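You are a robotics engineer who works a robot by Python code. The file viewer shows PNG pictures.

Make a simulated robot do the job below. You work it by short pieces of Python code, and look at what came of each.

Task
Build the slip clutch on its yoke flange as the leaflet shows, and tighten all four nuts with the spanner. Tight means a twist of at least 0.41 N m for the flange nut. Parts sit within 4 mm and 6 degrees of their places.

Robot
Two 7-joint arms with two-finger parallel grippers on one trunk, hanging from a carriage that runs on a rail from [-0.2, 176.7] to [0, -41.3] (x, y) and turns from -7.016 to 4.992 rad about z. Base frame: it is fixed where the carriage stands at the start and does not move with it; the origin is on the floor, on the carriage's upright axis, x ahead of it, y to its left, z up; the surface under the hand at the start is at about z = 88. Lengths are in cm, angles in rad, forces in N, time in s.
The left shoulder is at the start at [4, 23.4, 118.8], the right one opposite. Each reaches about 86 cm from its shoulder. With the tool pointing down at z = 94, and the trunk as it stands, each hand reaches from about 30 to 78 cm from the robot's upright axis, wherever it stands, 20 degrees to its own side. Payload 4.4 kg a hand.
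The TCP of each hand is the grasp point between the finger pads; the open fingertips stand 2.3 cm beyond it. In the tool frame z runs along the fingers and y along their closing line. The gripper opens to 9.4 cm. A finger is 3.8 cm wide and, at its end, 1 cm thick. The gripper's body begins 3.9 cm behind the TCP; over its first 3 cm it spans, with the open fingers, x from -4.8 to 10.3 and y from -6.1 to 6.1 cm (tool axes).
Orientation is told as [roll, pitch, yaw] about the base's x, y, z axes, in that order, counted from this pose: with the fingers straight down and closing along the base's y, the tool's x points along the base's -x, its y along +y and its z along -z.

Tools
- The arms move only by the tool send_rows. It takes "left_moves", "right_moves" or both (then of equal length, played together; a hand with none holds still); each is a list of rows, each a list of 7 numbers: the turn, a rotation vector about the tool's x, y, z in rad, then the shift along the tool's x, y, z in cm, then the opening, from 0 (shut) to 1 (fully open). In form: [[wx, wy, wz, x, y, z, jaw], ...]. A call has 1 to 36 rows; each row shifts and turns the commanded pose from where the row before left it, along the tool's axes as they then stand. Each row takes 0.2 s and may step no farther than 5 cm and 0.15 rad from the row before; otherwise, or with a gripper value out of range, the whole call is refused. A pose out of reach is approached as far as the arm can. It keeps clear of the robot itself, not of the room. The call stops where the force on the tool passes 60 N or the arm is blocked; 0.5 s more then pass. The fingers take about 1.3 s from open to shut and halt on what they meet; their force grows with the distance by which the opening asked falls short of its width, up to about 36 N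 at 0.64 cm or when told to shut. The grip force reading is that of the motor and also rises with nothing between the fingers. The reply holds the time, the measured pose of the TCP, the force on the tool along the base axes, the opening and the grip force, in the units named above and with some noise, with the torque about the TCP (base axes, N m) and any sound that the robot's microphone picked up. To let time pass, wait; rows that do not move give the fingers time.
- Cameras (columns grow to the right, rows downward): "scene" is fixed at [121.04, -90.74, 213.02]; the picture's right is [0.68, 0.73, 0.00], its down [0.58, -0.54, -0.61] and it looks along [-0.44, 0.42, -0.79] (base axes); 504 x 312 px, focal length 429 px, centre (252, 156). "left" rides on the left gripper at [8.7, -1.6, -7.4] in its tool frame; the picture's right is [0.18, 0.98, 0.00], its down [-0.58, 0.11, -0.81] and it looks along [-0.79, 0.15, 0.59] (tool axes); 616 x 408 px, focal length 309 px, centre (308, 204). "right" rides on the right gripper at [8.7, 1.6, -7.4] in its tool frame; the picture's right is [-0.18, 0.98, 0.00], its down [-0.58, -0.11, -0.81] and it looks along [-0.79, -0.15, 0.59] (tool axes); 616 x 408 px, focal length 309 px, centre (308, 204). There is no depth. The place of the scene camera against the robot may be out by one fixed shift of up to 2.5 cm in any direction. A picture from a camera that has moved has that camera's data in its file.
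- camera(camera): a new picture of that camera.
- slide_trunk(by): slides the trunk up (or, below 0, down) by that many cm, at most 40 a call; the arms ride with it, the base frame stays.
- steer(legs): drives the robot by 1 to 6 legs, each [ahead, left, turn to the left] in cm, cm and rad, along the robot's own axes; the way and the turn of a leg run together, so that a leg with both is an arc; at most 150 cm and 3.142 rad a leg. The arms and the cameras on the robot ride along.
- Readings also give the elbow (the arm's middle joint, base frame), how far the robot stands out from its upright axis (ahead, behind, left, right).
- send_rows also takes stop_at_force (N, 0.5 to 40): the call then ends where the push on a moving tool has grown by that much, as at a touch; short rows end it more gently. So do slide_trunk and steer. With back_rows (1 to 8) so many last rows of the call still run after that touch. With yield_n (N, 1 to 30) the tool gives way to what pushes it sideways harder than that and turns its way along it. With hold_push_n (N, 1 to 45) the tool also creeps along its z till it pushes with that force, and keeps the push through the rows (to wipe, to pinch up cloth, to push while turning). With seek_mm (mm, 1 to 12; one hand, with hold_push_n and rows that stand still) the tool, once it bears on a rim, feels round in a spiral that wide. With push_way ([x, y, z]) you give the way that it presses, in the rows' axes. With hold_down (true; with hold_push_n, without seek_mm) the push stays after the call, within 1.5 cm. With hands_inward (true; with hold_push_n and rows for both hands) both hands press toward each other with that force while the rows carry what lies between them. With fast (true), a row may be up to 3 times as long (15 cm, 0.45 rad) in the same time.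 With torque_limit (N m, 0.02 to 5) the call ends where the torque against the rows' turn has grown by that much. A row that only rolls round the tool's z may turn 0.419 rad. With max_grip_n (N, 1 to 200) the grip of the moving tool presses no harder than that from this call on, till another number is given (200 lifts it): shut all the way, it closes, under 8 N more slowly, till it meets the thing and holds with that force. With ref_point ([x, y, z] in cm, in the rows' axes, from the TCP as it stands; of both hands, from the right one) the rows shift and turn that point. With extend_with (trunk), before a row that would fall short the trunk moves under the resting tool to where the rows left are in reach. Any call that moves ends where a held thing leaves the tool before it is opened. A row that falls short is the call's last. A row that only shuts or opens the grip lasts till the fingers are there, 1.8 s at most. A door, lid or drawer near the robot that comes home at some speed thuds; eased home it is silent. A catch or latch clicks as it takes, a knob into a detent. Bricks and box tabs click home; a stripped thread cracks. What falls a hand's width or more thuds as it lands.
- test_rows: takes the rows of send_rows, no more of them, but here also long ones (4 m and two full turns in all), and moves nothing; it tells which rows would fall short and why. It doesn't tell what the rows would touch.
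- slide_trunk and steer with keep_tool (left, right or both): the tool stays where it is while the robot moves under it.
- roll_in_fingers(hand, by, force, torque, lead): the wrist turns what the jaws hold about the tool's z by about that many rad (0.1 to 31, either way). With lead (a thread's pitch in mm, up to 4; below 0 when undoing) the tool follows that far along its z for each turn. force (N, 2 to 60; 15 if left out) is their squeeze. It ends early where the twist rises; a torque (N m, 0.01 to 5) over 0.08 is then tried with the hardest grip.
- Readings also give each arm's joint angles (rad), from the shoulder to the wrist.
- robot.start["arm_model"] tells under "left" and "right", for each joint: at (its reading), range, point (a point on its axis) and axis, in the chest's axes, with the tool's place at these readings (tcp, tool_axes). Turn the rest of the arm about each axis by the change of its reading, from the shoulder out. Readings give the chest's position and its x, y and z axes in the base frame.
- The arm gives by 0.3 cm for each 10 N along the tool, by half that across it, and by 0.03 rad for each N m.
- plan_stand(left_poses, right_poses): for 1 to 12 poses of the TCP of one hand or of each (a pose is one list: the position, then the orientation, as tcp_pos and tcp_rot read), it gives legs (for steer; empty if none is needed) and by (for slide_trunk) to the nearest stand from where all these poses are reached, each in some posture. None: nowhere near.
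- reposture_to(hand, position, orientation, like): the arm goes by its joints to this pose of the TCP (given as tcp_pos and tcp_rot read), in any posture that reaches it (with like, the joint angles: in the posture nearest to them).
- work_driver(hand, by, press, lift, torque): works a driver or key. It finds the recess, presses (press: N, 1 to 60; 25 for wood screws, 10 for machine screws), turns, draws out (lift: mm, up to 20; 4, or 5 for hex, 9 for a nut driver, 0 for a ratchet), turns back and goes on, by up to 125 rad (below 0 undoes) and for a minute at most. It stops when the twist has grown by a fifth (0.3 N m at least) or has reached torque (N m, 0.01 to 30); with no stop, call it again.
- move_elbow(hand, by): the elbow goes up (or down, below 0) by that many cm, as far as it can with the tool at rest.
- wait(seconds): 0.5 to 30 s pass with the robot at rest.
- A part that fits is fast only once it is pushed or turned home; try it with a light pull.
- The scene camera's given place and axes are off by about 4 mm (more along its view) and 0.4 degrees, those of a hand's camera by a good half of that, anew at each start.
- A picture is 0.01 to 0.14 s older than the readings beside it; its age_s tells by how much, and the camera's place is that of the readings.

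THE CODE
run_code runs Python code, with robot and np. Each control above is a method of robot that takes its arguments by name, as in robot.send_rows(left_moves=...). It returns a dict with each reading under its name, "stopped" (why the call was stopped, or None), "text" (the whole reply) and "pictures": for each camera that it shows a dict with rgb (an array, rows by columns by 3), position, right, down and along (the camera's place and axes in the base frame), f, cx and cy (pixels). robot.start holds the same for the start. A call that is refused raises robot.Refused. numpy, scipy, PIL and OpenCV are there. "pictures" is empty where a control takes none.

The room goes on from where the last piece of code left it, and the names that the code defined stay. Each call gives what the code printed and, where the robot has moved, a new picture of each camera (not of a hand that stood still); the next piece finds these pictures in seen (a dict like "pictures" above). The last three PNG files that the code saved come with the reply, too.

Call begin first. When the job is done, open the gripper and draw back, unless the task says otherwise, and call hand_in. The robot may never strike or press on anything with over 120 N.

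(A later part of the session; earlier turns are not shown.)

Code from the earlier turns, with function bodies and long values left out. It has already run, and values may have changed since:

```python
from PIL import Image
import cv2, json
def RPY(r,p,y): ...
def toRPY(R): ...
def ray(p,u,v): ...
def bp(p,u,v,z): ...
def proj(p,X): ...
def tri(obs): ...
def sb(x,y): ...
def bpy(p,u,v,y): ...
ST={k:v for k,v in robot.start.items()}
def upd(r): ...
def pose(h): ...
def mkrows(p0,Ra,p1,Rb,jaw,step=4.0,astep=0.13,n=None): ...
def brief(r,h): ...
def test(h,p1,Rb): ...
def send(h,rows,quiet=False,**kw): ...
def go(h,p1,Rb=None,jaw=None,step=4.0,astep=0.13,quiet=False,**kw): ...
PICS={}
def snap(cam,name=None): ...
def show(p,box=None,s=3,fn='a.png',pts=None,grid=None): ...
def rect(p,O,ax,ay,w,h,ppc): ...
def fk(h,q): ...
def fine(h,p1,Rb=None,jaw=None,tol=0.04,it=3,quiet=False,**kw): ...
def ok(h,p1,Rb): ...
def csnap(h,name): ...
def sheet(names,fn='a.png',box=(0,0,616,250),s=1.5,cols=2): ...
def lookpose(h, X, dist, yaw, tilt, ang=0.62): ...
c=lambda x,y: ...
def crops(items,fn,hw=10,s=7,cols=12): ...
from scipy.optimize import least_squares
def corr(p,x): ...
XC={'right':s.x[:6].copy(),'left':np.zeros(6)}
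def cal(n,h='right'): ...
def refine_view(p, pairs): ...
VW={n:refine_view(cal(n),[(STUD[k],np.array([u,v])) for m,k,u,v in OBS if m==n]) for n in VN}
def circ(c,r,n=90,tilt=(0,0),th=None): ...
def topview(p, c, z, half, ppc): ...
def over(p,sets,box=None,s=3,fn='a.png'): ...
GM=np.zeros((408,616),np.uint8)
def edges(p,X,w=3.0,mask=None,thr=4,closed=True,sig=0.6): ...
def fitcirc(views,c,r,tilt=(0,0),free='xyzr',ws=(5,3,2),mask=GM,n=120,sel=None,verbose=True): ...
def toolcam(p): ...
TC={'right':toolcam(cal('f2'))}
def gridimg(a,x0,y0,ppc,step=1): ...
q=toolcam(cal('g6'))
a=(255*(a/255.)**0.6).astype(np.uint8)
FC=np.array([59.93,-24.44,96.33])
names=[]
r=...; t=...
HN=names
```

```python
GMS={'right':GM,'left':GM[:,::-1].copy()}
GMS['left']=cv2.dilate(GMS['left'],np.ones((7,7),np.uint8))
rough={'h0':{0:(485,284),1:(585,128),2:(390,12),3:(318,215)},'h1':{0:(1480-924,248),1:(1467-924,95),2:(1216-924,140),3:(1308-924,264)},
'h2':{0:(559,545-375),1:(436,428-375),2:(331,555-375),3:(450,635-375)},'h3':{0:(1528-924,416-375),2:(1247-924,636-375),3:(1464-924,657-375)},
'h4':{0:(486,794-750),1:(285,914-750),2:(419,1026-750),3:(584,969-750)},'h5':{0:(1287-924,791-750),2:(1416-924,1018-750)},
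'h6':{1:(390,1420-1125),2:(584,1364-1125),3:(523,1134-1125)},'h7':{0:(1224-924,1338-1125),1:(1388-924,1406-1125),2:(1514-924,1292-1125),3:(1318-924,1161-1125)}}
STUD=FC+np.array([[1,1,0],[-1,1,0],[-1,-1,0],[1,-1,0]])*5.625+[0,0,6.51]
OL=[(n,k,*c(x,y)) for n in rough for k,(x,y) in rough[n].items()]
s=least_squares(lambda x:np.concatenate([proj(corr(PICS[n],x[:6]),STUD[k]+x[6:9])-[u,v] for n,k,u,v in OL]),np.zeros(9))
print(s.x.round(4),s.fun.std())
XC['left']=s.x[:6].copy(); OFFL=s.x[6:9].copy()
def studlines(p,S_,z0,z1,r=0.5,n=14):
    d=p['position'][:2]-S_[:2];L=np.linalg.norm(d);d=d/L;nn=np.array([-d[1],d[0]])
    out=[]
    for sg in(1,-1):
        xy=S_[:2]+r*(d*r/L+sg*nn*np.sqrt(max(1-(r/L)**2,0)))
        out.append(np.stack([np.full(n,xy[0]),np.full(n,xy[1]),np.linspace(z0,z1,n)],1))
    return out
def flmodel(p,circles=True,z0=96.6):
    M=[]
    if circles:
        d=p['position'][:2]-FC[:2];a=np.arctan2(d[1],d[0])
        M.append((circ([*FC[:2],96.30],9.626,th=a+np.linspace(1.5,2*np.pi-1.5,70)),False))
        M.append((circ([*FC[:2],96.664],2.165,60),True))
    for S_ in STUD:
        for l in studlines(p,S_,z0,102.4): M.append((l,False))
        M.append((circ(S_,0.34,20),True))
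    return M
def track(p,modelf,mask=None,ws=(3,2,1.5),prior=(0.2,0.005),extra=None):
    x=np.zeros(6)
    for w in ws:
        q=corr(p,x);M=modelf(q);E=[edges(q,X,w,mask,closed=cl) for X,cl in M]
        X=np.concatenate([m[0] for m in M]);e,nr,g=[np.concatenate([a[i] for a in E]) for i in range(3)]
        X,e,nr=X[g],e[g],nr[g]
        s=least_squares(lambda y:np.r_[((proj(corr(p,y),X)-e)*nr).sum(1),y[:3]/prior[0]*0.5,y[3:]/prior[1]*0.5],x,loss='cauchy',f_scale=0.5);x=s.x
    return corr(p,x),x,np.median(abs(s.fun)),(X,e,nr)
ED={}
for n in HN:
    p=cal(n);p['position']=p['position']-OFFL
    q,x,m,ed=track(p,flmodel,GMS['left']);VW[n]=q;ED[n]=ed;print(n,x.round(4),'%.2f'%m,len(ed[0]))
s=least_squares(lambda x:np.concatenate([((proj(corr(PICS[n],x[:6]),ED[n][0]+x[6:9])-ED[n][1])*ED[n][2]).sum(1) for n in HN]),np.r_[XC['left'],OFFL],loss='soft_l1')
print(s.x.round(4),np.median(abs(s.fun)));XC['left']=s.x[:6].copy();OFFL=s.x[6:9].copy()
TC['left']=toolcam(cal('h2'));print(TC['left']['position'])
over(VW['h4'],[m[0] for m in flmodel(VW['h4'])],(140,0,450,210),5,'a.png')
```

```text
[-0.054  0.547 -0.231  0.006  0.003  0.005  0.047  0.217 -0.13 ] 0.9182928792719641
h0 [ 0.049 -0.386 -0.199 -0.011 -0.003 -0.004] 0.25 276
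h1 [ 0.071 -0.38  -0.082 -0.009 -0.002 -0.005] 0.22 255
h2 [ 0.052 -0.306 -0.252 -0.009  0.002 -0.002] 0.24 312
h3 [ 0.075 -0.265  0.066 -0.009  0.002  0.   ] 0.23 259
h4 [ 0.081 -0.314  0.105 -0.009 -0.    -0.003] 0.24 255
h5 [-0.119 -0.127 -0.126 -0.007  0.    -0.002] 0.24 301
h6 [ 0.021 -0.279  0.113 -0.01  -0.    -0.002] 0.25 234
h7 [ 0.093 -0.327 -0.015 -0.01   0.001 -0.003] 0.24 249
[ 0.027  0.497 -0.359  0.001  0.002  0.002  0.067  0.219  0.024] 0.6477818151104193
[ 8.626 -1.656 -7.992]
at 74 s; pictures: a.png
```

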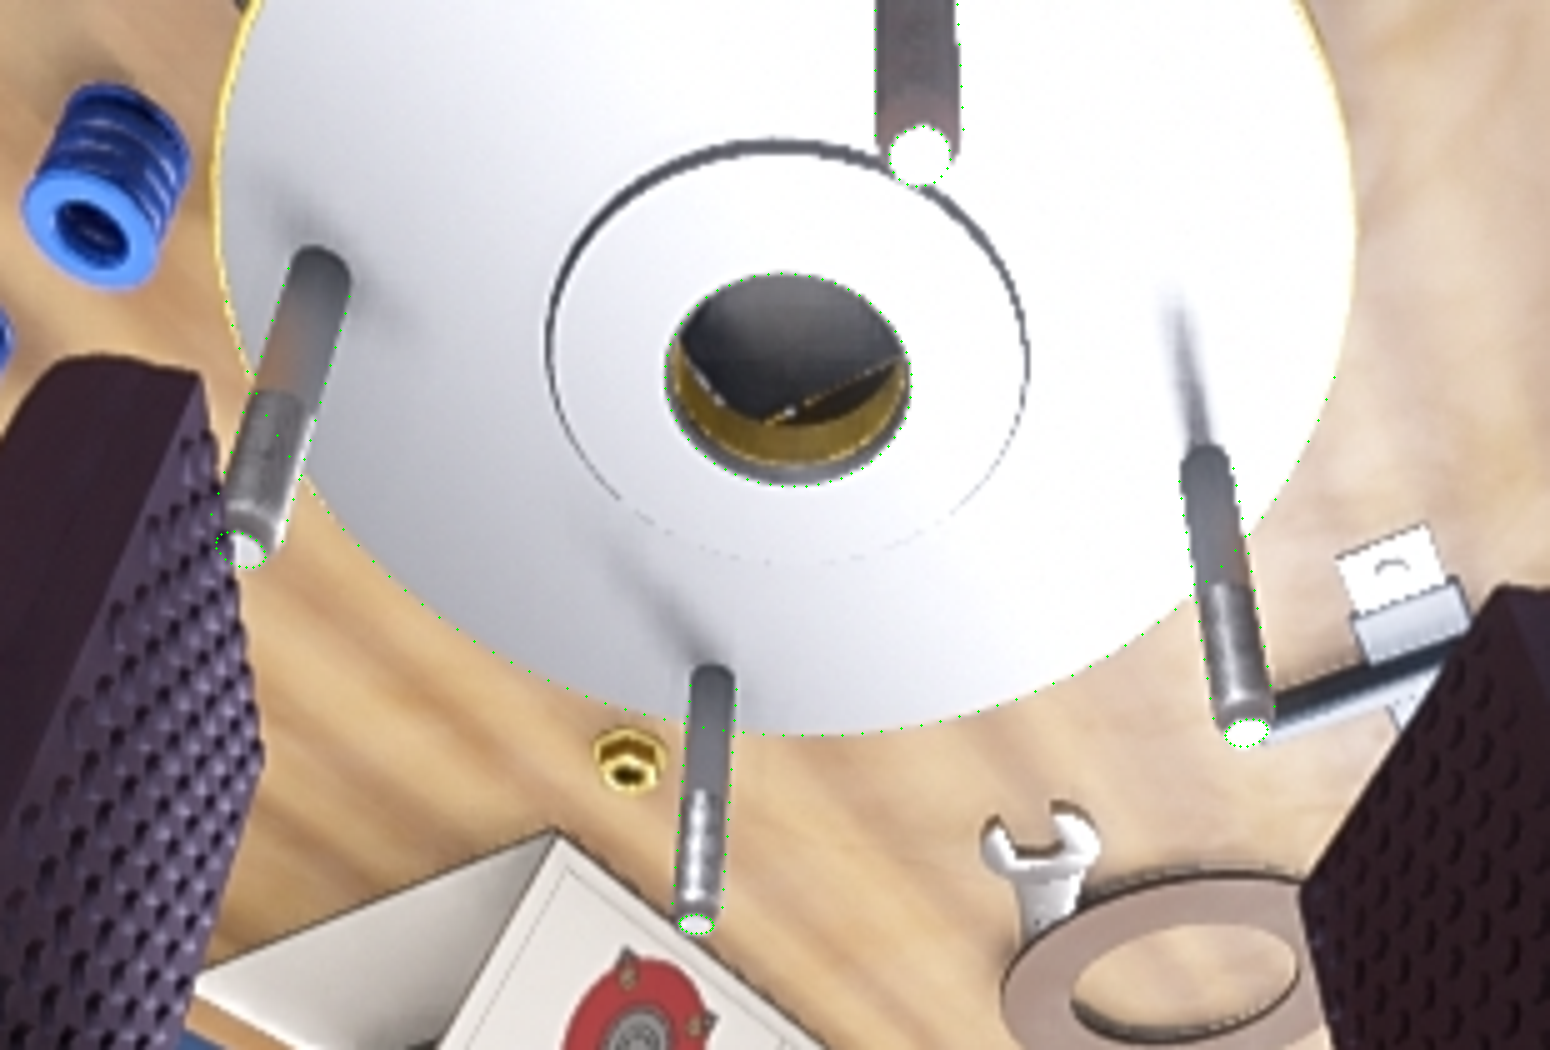

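```python
def rs(x):
    out=[]
    for i,n in enumerate(HN):
        d=x[9+6*i:15+6*i]
        out.append(((proj(corr(PICS[n],x[:6]+d),ED[n][0]+x[6:9])-ED[n][1])*ED[n][2]).sum(1)/1.0)
        out.append(np.r_[d[:3]/0.07,d[3:]/0.002])
    out.append(np.r_[x[:3]/0.2,x[3:6]/0.004])
    return np.concatenate(out)
s=least_squares(rs,np.r_[XC['left'],OFFL,np.zeros(6*len(HN))],loss='soft_l1',f_scale=1.0)
print(s.x[:9].round(4));print(s.x[9:].reshape(-1,6).round(4));XC['left']=s.x[:6].copy();OFFL=s.x[6:9].copy()
TC['left']=toolcam(cal('h2'));print(TC['left']['position'])
r=go('left',[62,-35,116],RPY(0,0,-2.8))
names=[]
for i,(X,dist,yaw,tilt) in enumerate([([62,-60,88],34,-2.6,0.15),([61,-60,88],30,-1.57,0.15),([58,-60,88],30,-0.7,0.2)]):
    t,R=lookpose('left',X,dist,yaw,tilt); print(t)
    if ok('left',t,R):
        r=go('left',t,R); upd(robot.wait(seconds=0.5)); print(ST['left_joint angles'],ST['left_elbow'])
        csnap('left','k%d'%i); names.append('k%d'%i); show(PICS['k%d'%i],(100,0,520,230),4,'abc'[i]+'.png')
```

```text
[ 0.002  0.143 -0.197 -0.004  0.003  0.003  0.104  0.22  -0.265]
[[-0.056  0.011 -0.096 -0.001 -0.002 -0.001]
 [ 0.005 -0.059 -0.021  0.001 -0.001 -0.001]
 [ 0.044  0.008 -0.145 -0.     0.002  0.001]
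 [ 0.077  0.051  0.137 -0.001  0.002  0.003]
 [ 0.064 -0.035  0.099  0.     0.    -0.   ]
 [-0.12   0.068 -0.084  0.    -0.001 -0.   ]
 [-0.05   0.002  0.118 -0.    -0.     0.   ]
 [ 0.004 -0.021 -0.004  0.     0.    -0.   ]]
[ 8.699 -1.695 -7.611]
left t 77.0 pos [62.12, -35.14, 115.8] rot [0.001, 0.003, -2.801] F [1.2, -0.2, 0.2] T [0.0, 0.01, 0.02] w 9.4 g 0.1 STOP: None
[ 68.374 -55.266 109.696]
left t 78.6 pos [68.19, -55.3, 109.53] rot [-0.012, 0.146, -2.601] F [0.2, -0.2, -0.4] T [0.0, -0.02, -0.07] w 9.4 g 0.0 STOP: None
[1.367, 0.716, -1.318, 1.302, 1.251, -1.695, -1.257] [56.48, -25.32, 123.81]
[ 60.503 -53.91  106.13 ]
left t 81.1 pos [60.67, -53.79, 106.28] rot [0.001, 0.154, -1.566] F [-0.2, 0.0, -0.8] T [0.02, -0.01, 0.02] w 9.4 g 0.1 STOP: None
[1.229, 0.737, -1.229, 1.51, 1.304, -1.813, -0.058] [55.8, -23.85, 120.42]
[ 53.724 -57.041 106.412]
left t 83.4 pos [53.63, -56.94, 106.4] rot [-0.001, 0.201, -0.703] F [-0.1, -0.3, 0.3] T [0.02, 0.0, 0.02] w 9.4 g 0.1 STOP: None
[1.218, 0.663, -1.222, 1.566, 1.459, -1.81, 0.958] [55.15, -26.4, 119.28]
at 84 s; pictures: scene, left, a.png, b.png, c.png
```

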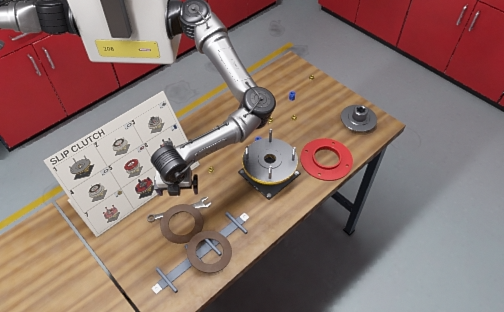

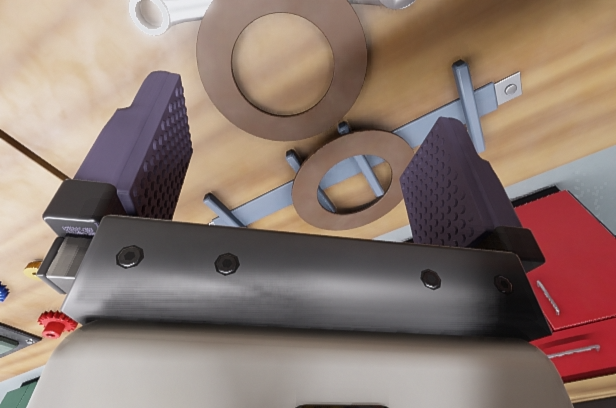

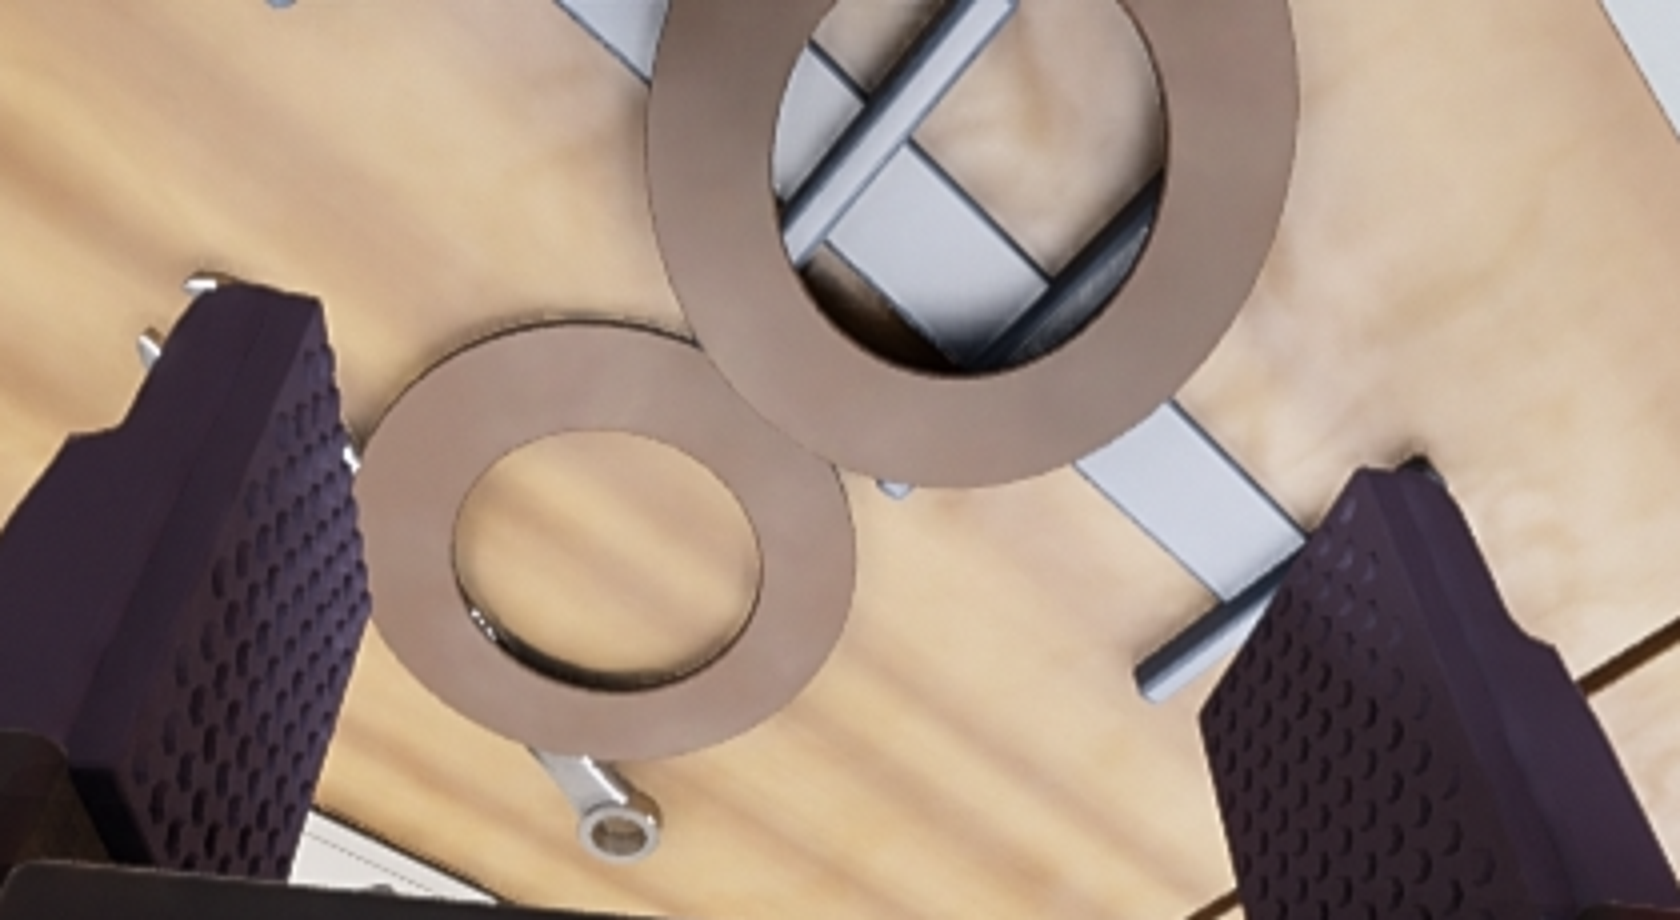

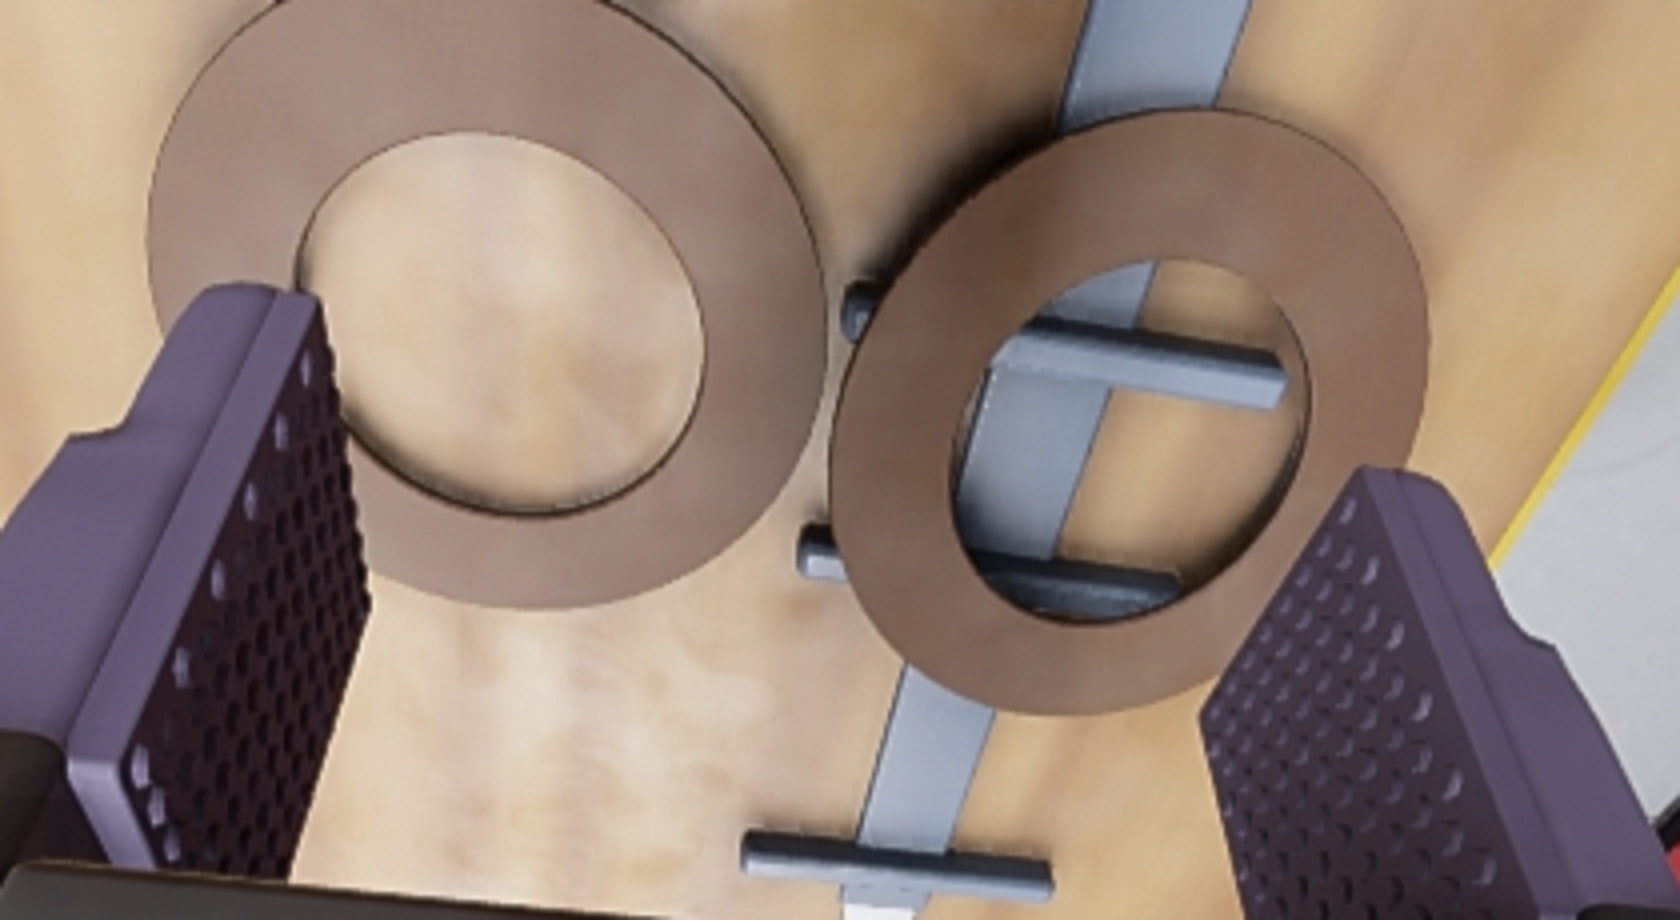

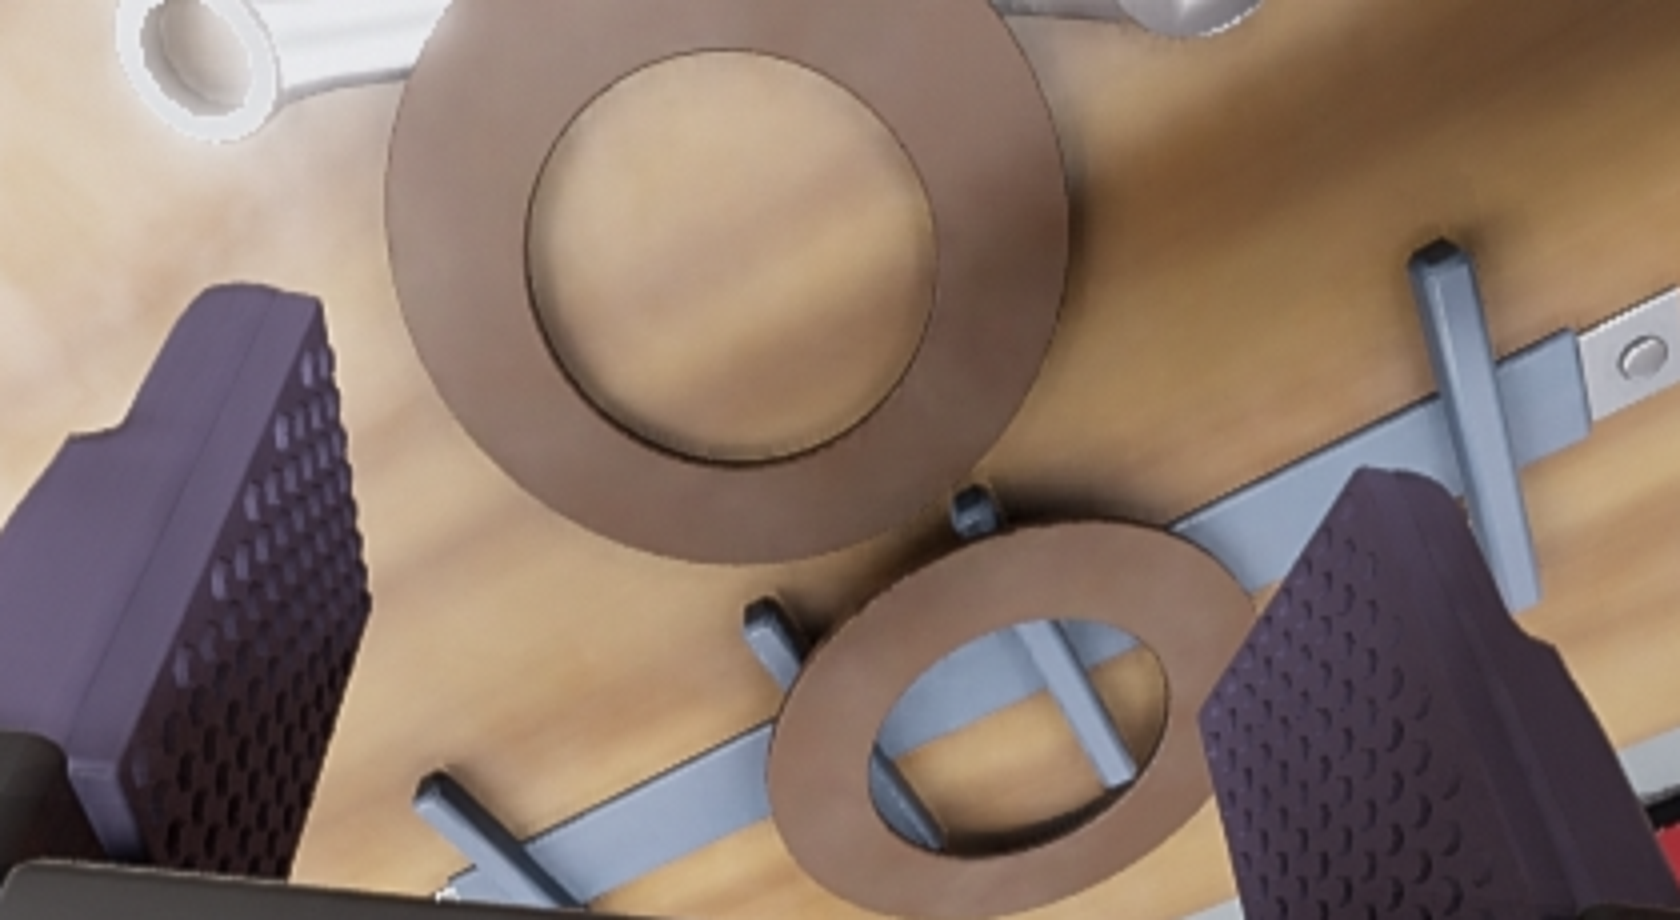

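```python
K=[cal('k%d'%i) for i in range(3)]
zz=lambda x,y,box=(100,0),s=4:((x+.5)/s-.5+box[0],(y+.5)/s-.5+box[1])
c1,e=tri([(K[0],*zz(607,565)),(K[1],*zz(500,335)),(K[2],*zz(732,265))]);print(c1,e)
c2,e=tri([(K[0],*zz(968,165)),(K[1],*zz(1128,450)),(K[2],*zz(1018,742))]);print(c2,e)
def fitring(views,c,ri,ro,tilt=(0,0),mask=None,ws=(8,5,3,2),fixr=False):
    x=np.array([*c,*tilt,ri,ro],float);n=120
    for w in ws:
        E=[[edges(p,circ(x[:3],x[5+j],n,x[3:5]),w,mask) for j in range(2)] for p in views]
        def res(z):
            return np.concatenate([(((proj(p,circ(z[:3],z[5+j],n,z[3:5]))-E[i][j][0])*E[i][j][1]).sum(1))[E[i][j][2]] for i,p in enumerate(views) for j in range(2)]+([(z[5:]-[ri,ro])*1000] if fixr else []))
        s=least_squares(res,x,loss='cauchy',f_scale=0.7);x=s.x
    print('c',x[:3],'tilt',x[3:5],'r',x[5:],'med %.2f'%np.median(abs(s.fun)));return x
rg1=fitring(K,c1,4.2,6.9,mask=GMS['left']);rg2=fitring(K,c2,4.2,6.9,mask=GMS['left'])
for i in range(3):
    over(K[i],[circ(x[:3],x[5+j],90,x[3:5]) for x in(rg1,rg2) for j in range(2)],(100,0,520,230),4,'abc'[i]+'.png')
```

```text
[ 54.778 -59.088  87.847] [array([-0.416, -0.412]), array([-0.112,  0.252]), array([-0.381,  0.358])]
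[ 69.341 -58.968  88.84 ] [array([-0.147,  0.087]), array([0.47, 0.61]), array([ 0.052, -0.539])]
c [ 54.943 -59.127  88.416] tilt [0.021 0.058] r [4.345 7.127] med 0.27
c [ 69.309 -58.981  89.244] tilt [-0.131  0.127] r [4.361 7.157] med 0.27
at 84 s; pictures: a.png, b.png, c.png
```

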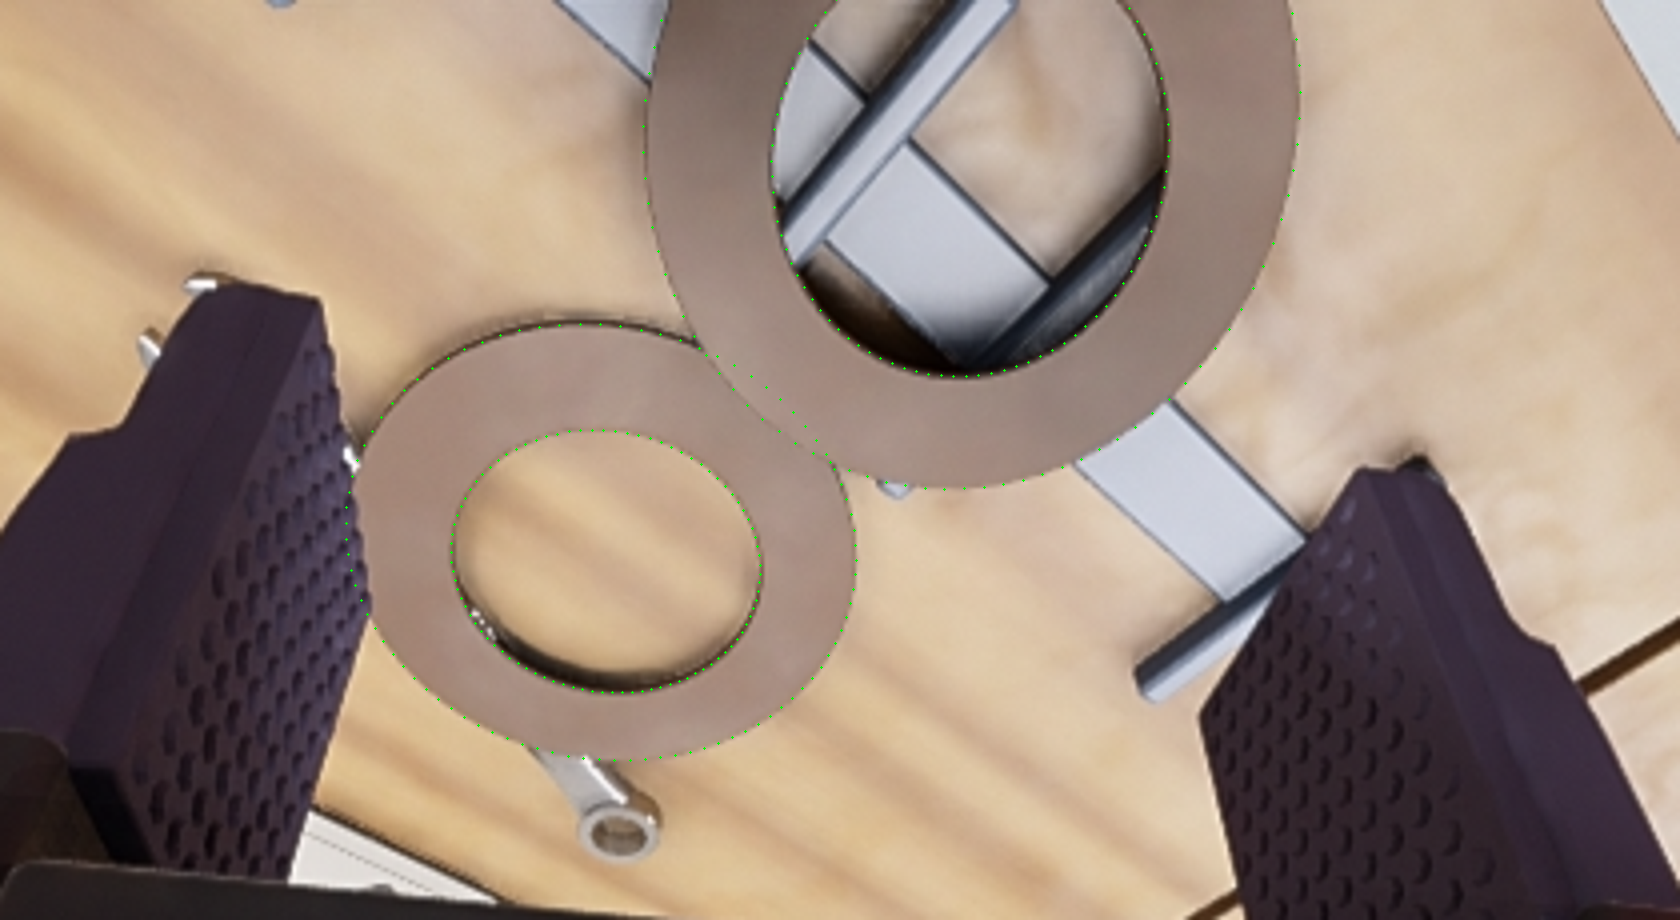

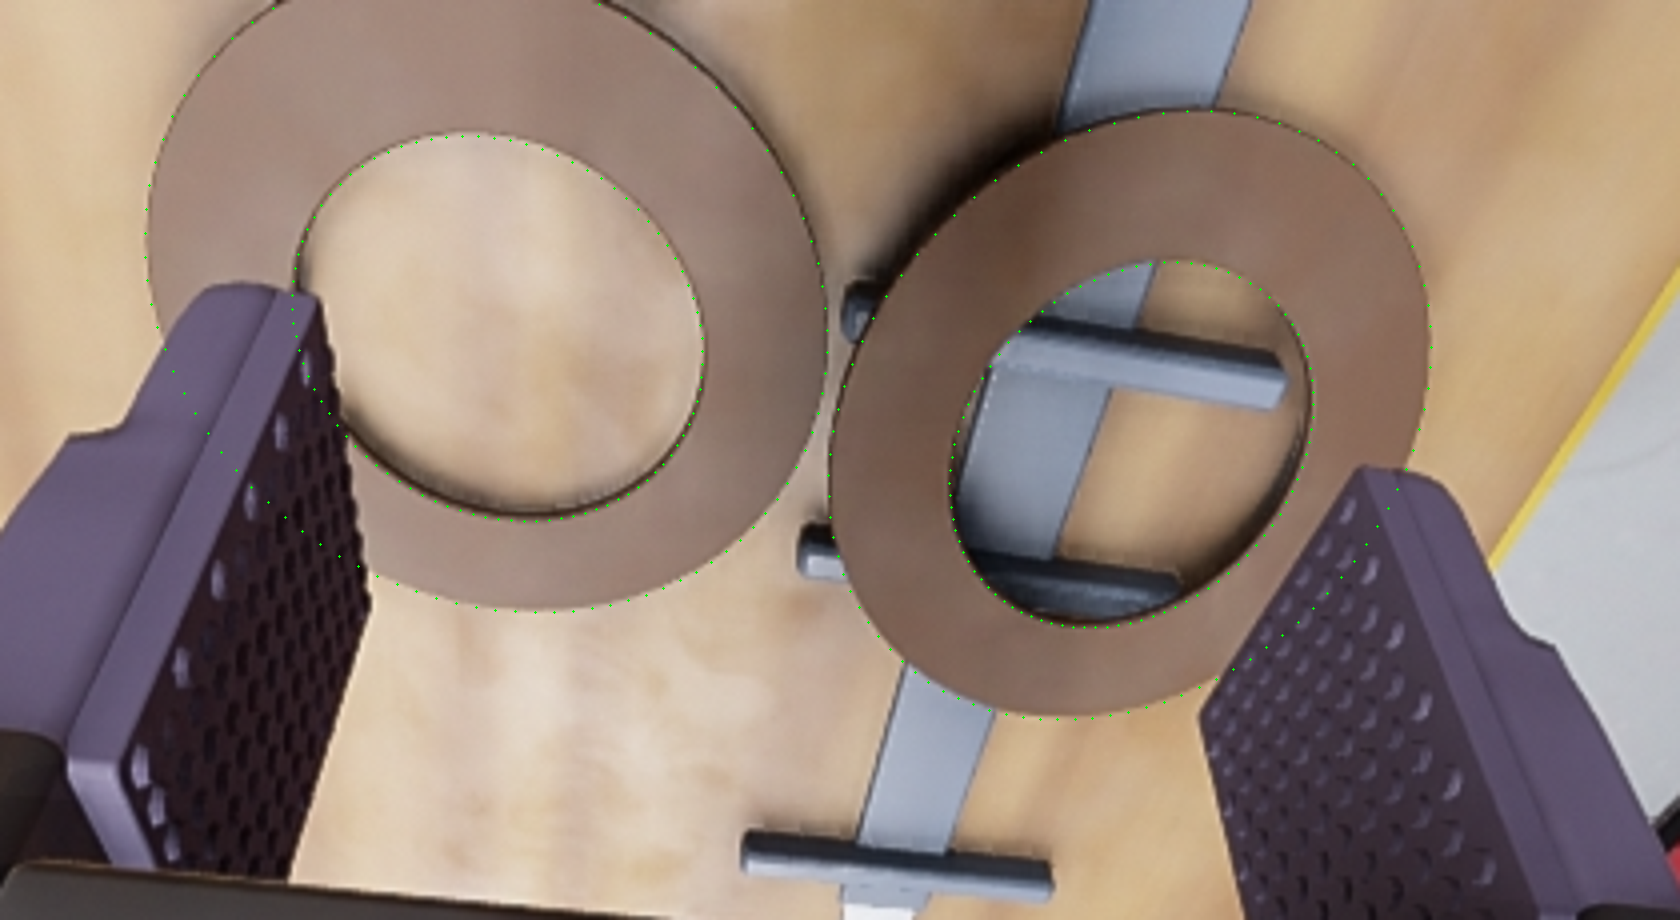

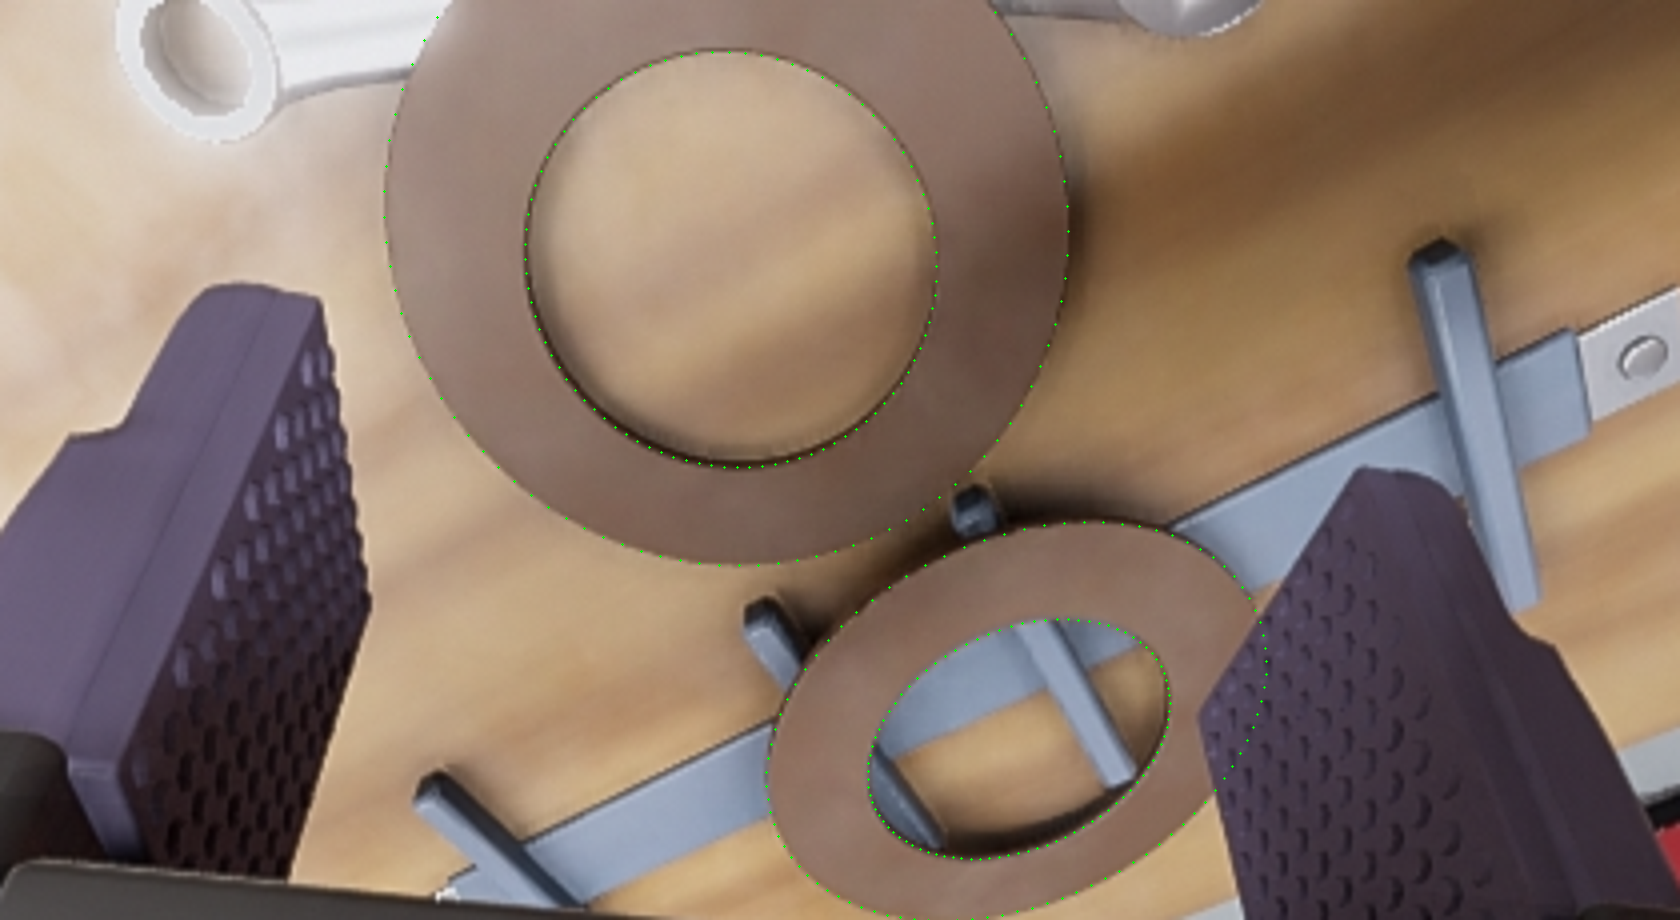

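```python
r=go('left',[60,-45,116],RPY(0,0,-0.7))
r=go('left',[60,-15,116],RPY(0,0,0.0))
names=[]
for i,(X,dist,yaw,tilt) in enumerate([([69,-5,88],30,0.0,0.1),([65,18,89],28,0.9,-0.25),([65,18,89],26,0.0,0.2),([65,18,89],26,-0.9,0.25),([69,-5,88],30,-1.4,0.15)]):
    t,R=lookpose('left',X,dist,yaw,tilt); print(t)
    if ok('left',t,R):
        r=go('left',t,R); upd(robot.wait(seconds=0.5)); print(ST['left_joint angles'],ST['left_elbow'])
        csnap('left','m%d'%i); names.append('m%d'%i)
sheet(names,box=(130,0,480,220),s=2.5)
```

```text
left t 85.3 pos [60.07, -44.93, 116.03] rot [-0.006, 0.0, -0.701] F [-0.2, 0.2, 0.6] T [-0.03, -0.02, 0.03] w 9.4 g 0.1 STOP: None
left t 87.3 pos [60.04, -15.12, 116.0] rot [-0.003, 0.0, 0.004] F [-0.5, -0.2, -1.0] T [-0.01, -0.01, 0.02] w 9.4 g 0.1 STOP: None
[ 62.011  -5.492 105.803]
left t 88.7 pos [61.66, -5.65, 105.84] rot [0.002, 0.097, 0.004] F [-0.9, -0.1, 0.1] T [-0.01, 0.03, -0.05] w 9.4 g 0.0 STOP: None
[1.068, 1.943, -1.47, 1.881, 1.7, -1.239, 0.712] [38.86, 12.17, 134.73]
[ 58.351   9.054 102.038]
left t 91.3 pos [58.42, 9.32, 101.86] rot [-0.007, -0.249, 0.9] F [-0.4, -0.4, -0.2] T [0.03, -0.04, -0.01] w 9.4 g 0.0 STOP: None
[1.04, 2.161, -1.759, 1.89, 1.36, -0.852, 1.562] [31.98, 14.75, 138.1]
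[ 61.455  17.787 103.759]
left t 93.9 pos [61.56, 17.77, 103.82] rot [0.005, 0.202, 0.005] F [0.7, 0.0, 0.0] T [-0.03, 0.01, 0.03] w 9.4 g 0.1 STOP: None
[1.169, 2.019, -1.78, 1.3, 1.916, -1.283, -0.024] [35.64, 14.2, 134.07]
[ 63.091  20.064 103.918]
left t 96.2 pos [62.93, 20.31, 103.8] rot [0.005, 0.251, -0.905] F [-0.4, 0.2, -1.2] T [-0.01, 0.0, 0.02] w 9.4 g 0.1 STOP: None
[1.133, 2.012, -1.749, 1.307, 1.721, -1.237, -0.834] [36.27, 13.33, 133.9]
[ 67.48    0.918 106.13 ]
left t 98.3 pos [67.6, 0.84, 106.1] rot [-0.006, 0.147, -1.399] F [0.3, 0.0, -0.3] T [0.01, 0.0, 0.0] w 9.4 g 0.1 STOP: None
[1.101, 1.904, -1.459, 1.655, 1.588, -1.328, -0.833] [40.0, 11.56, 132.81]
at 99 s; pictures: scene, left, a.png
```

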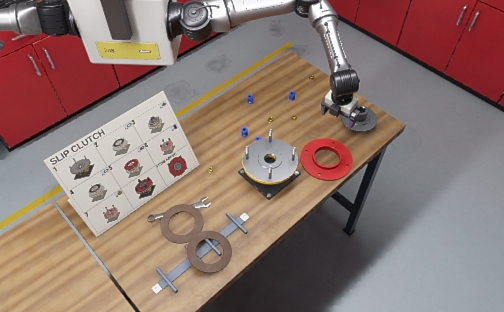

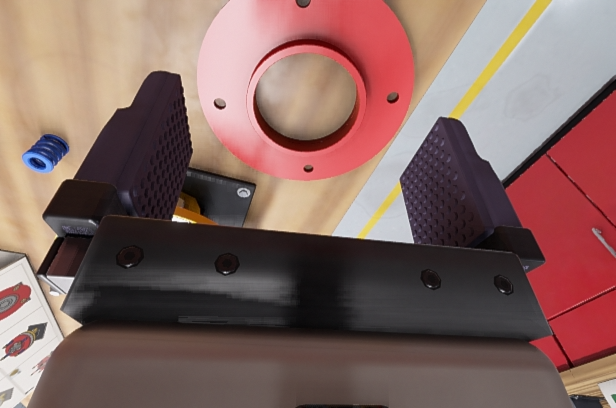

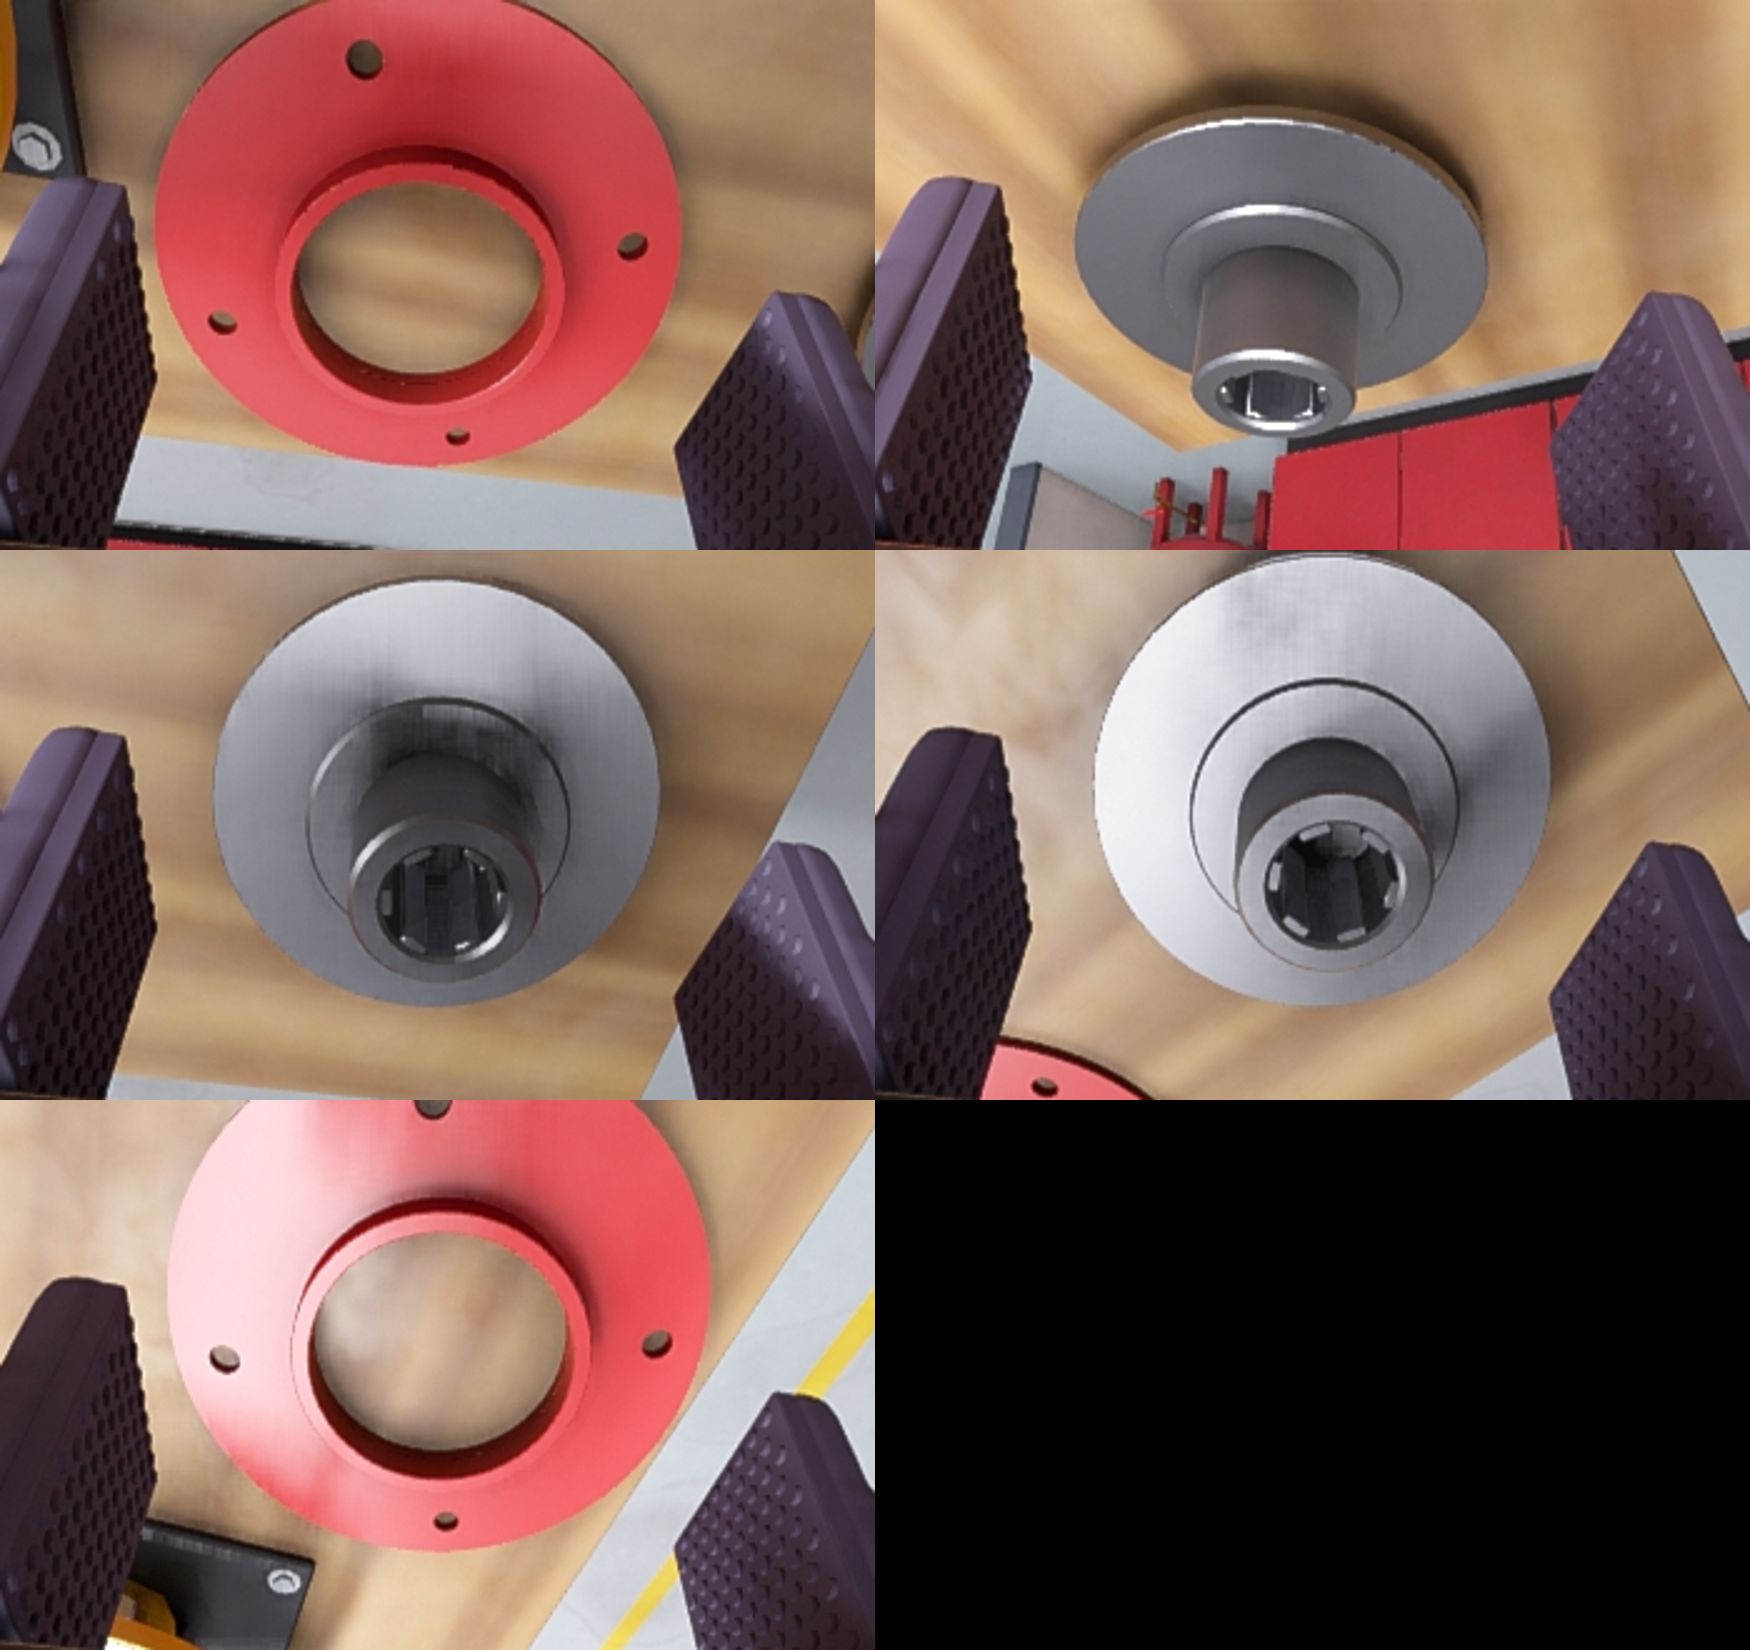

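```python
M_=[cal('m%d'%i) for i in range(5)]
def sh(x,y,box=(130,0),s=2.5,w=875,h=550): return zz(x%w,y%h,box,s)
mk=GMS['left']
top,e=tri([(M_[1],*sh(1273,397)),(M_[2],*sh(444,903)),(M_[3],*sh(1334,885))]);print(top,e)
ht=fitcirc(M_[1:4],top,1.85,ws=(5,3,2),mask=mk)
ht2=fitcirc(M_[1:4],ht[:3]-[0,0,.2],2.65,ws=(5,3,2),mask=mk,sel='far')
hd=fitcirc(M_[1:4],[*top[:2],89.3],7.0,ws=(10,6,3,2),mask=mk)
hs=fitcirc(M_[1:4],[*top[:2],hd[2]+.3],4.1,ws=(4,3,2),mask=mk)
over(M_[1],[circ(x[:3],x[3]) for x in(ht,ht2,hd,hs)]+[circ(hd[:3]-[0,0,.6],hd[3])],(190,20,400,190),7,'a.png')
RV=[M_[0],M_[4]]
H=np.array([tri([(M_[0],*sh(*a)),(M_[4],*sh(*b))])[0] for a,b in[((364,59),(224,1359)),((632,246),(432,1103)),((457,436),(657,1344)),((222,322),(446,1521))]]);print(H,H.mean(0))
rc=H.mean(0)
rp=fitcirc(RV,rc,9.4,ws=(8,5,3,2),mask=mk)
ci=fitcirc(RV,rc+[0,0,1.3],4.35,ws=(6,4,2),mask=mk)
co=fitcirc(RV,ci[:3],4.9,ws=(4,3,2),mask=mk,free='r')
hh=[fitcirc(RV,h_,0.55,ws=(3,2),mask=mk,n=30) for h_ in H]
over(M_[0],[circ(x[:3],x[3]) for x in(rp,ci,co)]+[circ(x[:3],x[3],16) for x in hh],(180,0,420,200),7,'b.png')
```

```text
[65.81  18.93  93.934] [array([ 0.55 , -0.404]), array([0.043, 0.671]), array([-0.115,  0.285])]
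c [65.821 18.828 93.958] r 1.860 tilt [0. 0.] n 290 med 0.44
c [65.803 18.925 94.035] r 2.730 tilt [0. 0.] n 187 med 0.24
c [65.822 18.909 89.595] r 7.118 tilt [0. 0.] n 344 med 0.24
c [65.801 18.922 89.802] r 4.254 tilt [0. 0.] n 295 med 0.31
[[ 62.392  -7.457  88.222]
 [ 66.815   2.816  88.391]
 [ 77.207  -1.553  88.23 ]
 [ 72.774 -11.913  88.2  ]] [69.797 -4.527 88.261]
c [69.774 -4.484 88.285] r 9.689 tilt [0. 0.] n 186 med 0.23
c [69.784 -4.51  89.646] r 4.695 tilt [0. 0.] n 237 med 0.02
c [69.784 -4.51  89.646] r 4.695 tilt [0. 0.] n 237 med 0.00
c [62.404 -7.444 88.242] r 0.553 tilt [0. 0.] n 60 med 0.23
c [66.807  2.888 88.337] r 0.557 tilt [0. 0.] n 40 med 0.07
c [77.175 -1.532 88.292] r 0.542 tilt [0. 0.] n 57 med 0.03
c [ 72.75  -11.889  88.268] r 0.540 tilt [0. 0.] n 60 med 0.02
at 99 s; pictures: a.png, b.png
```

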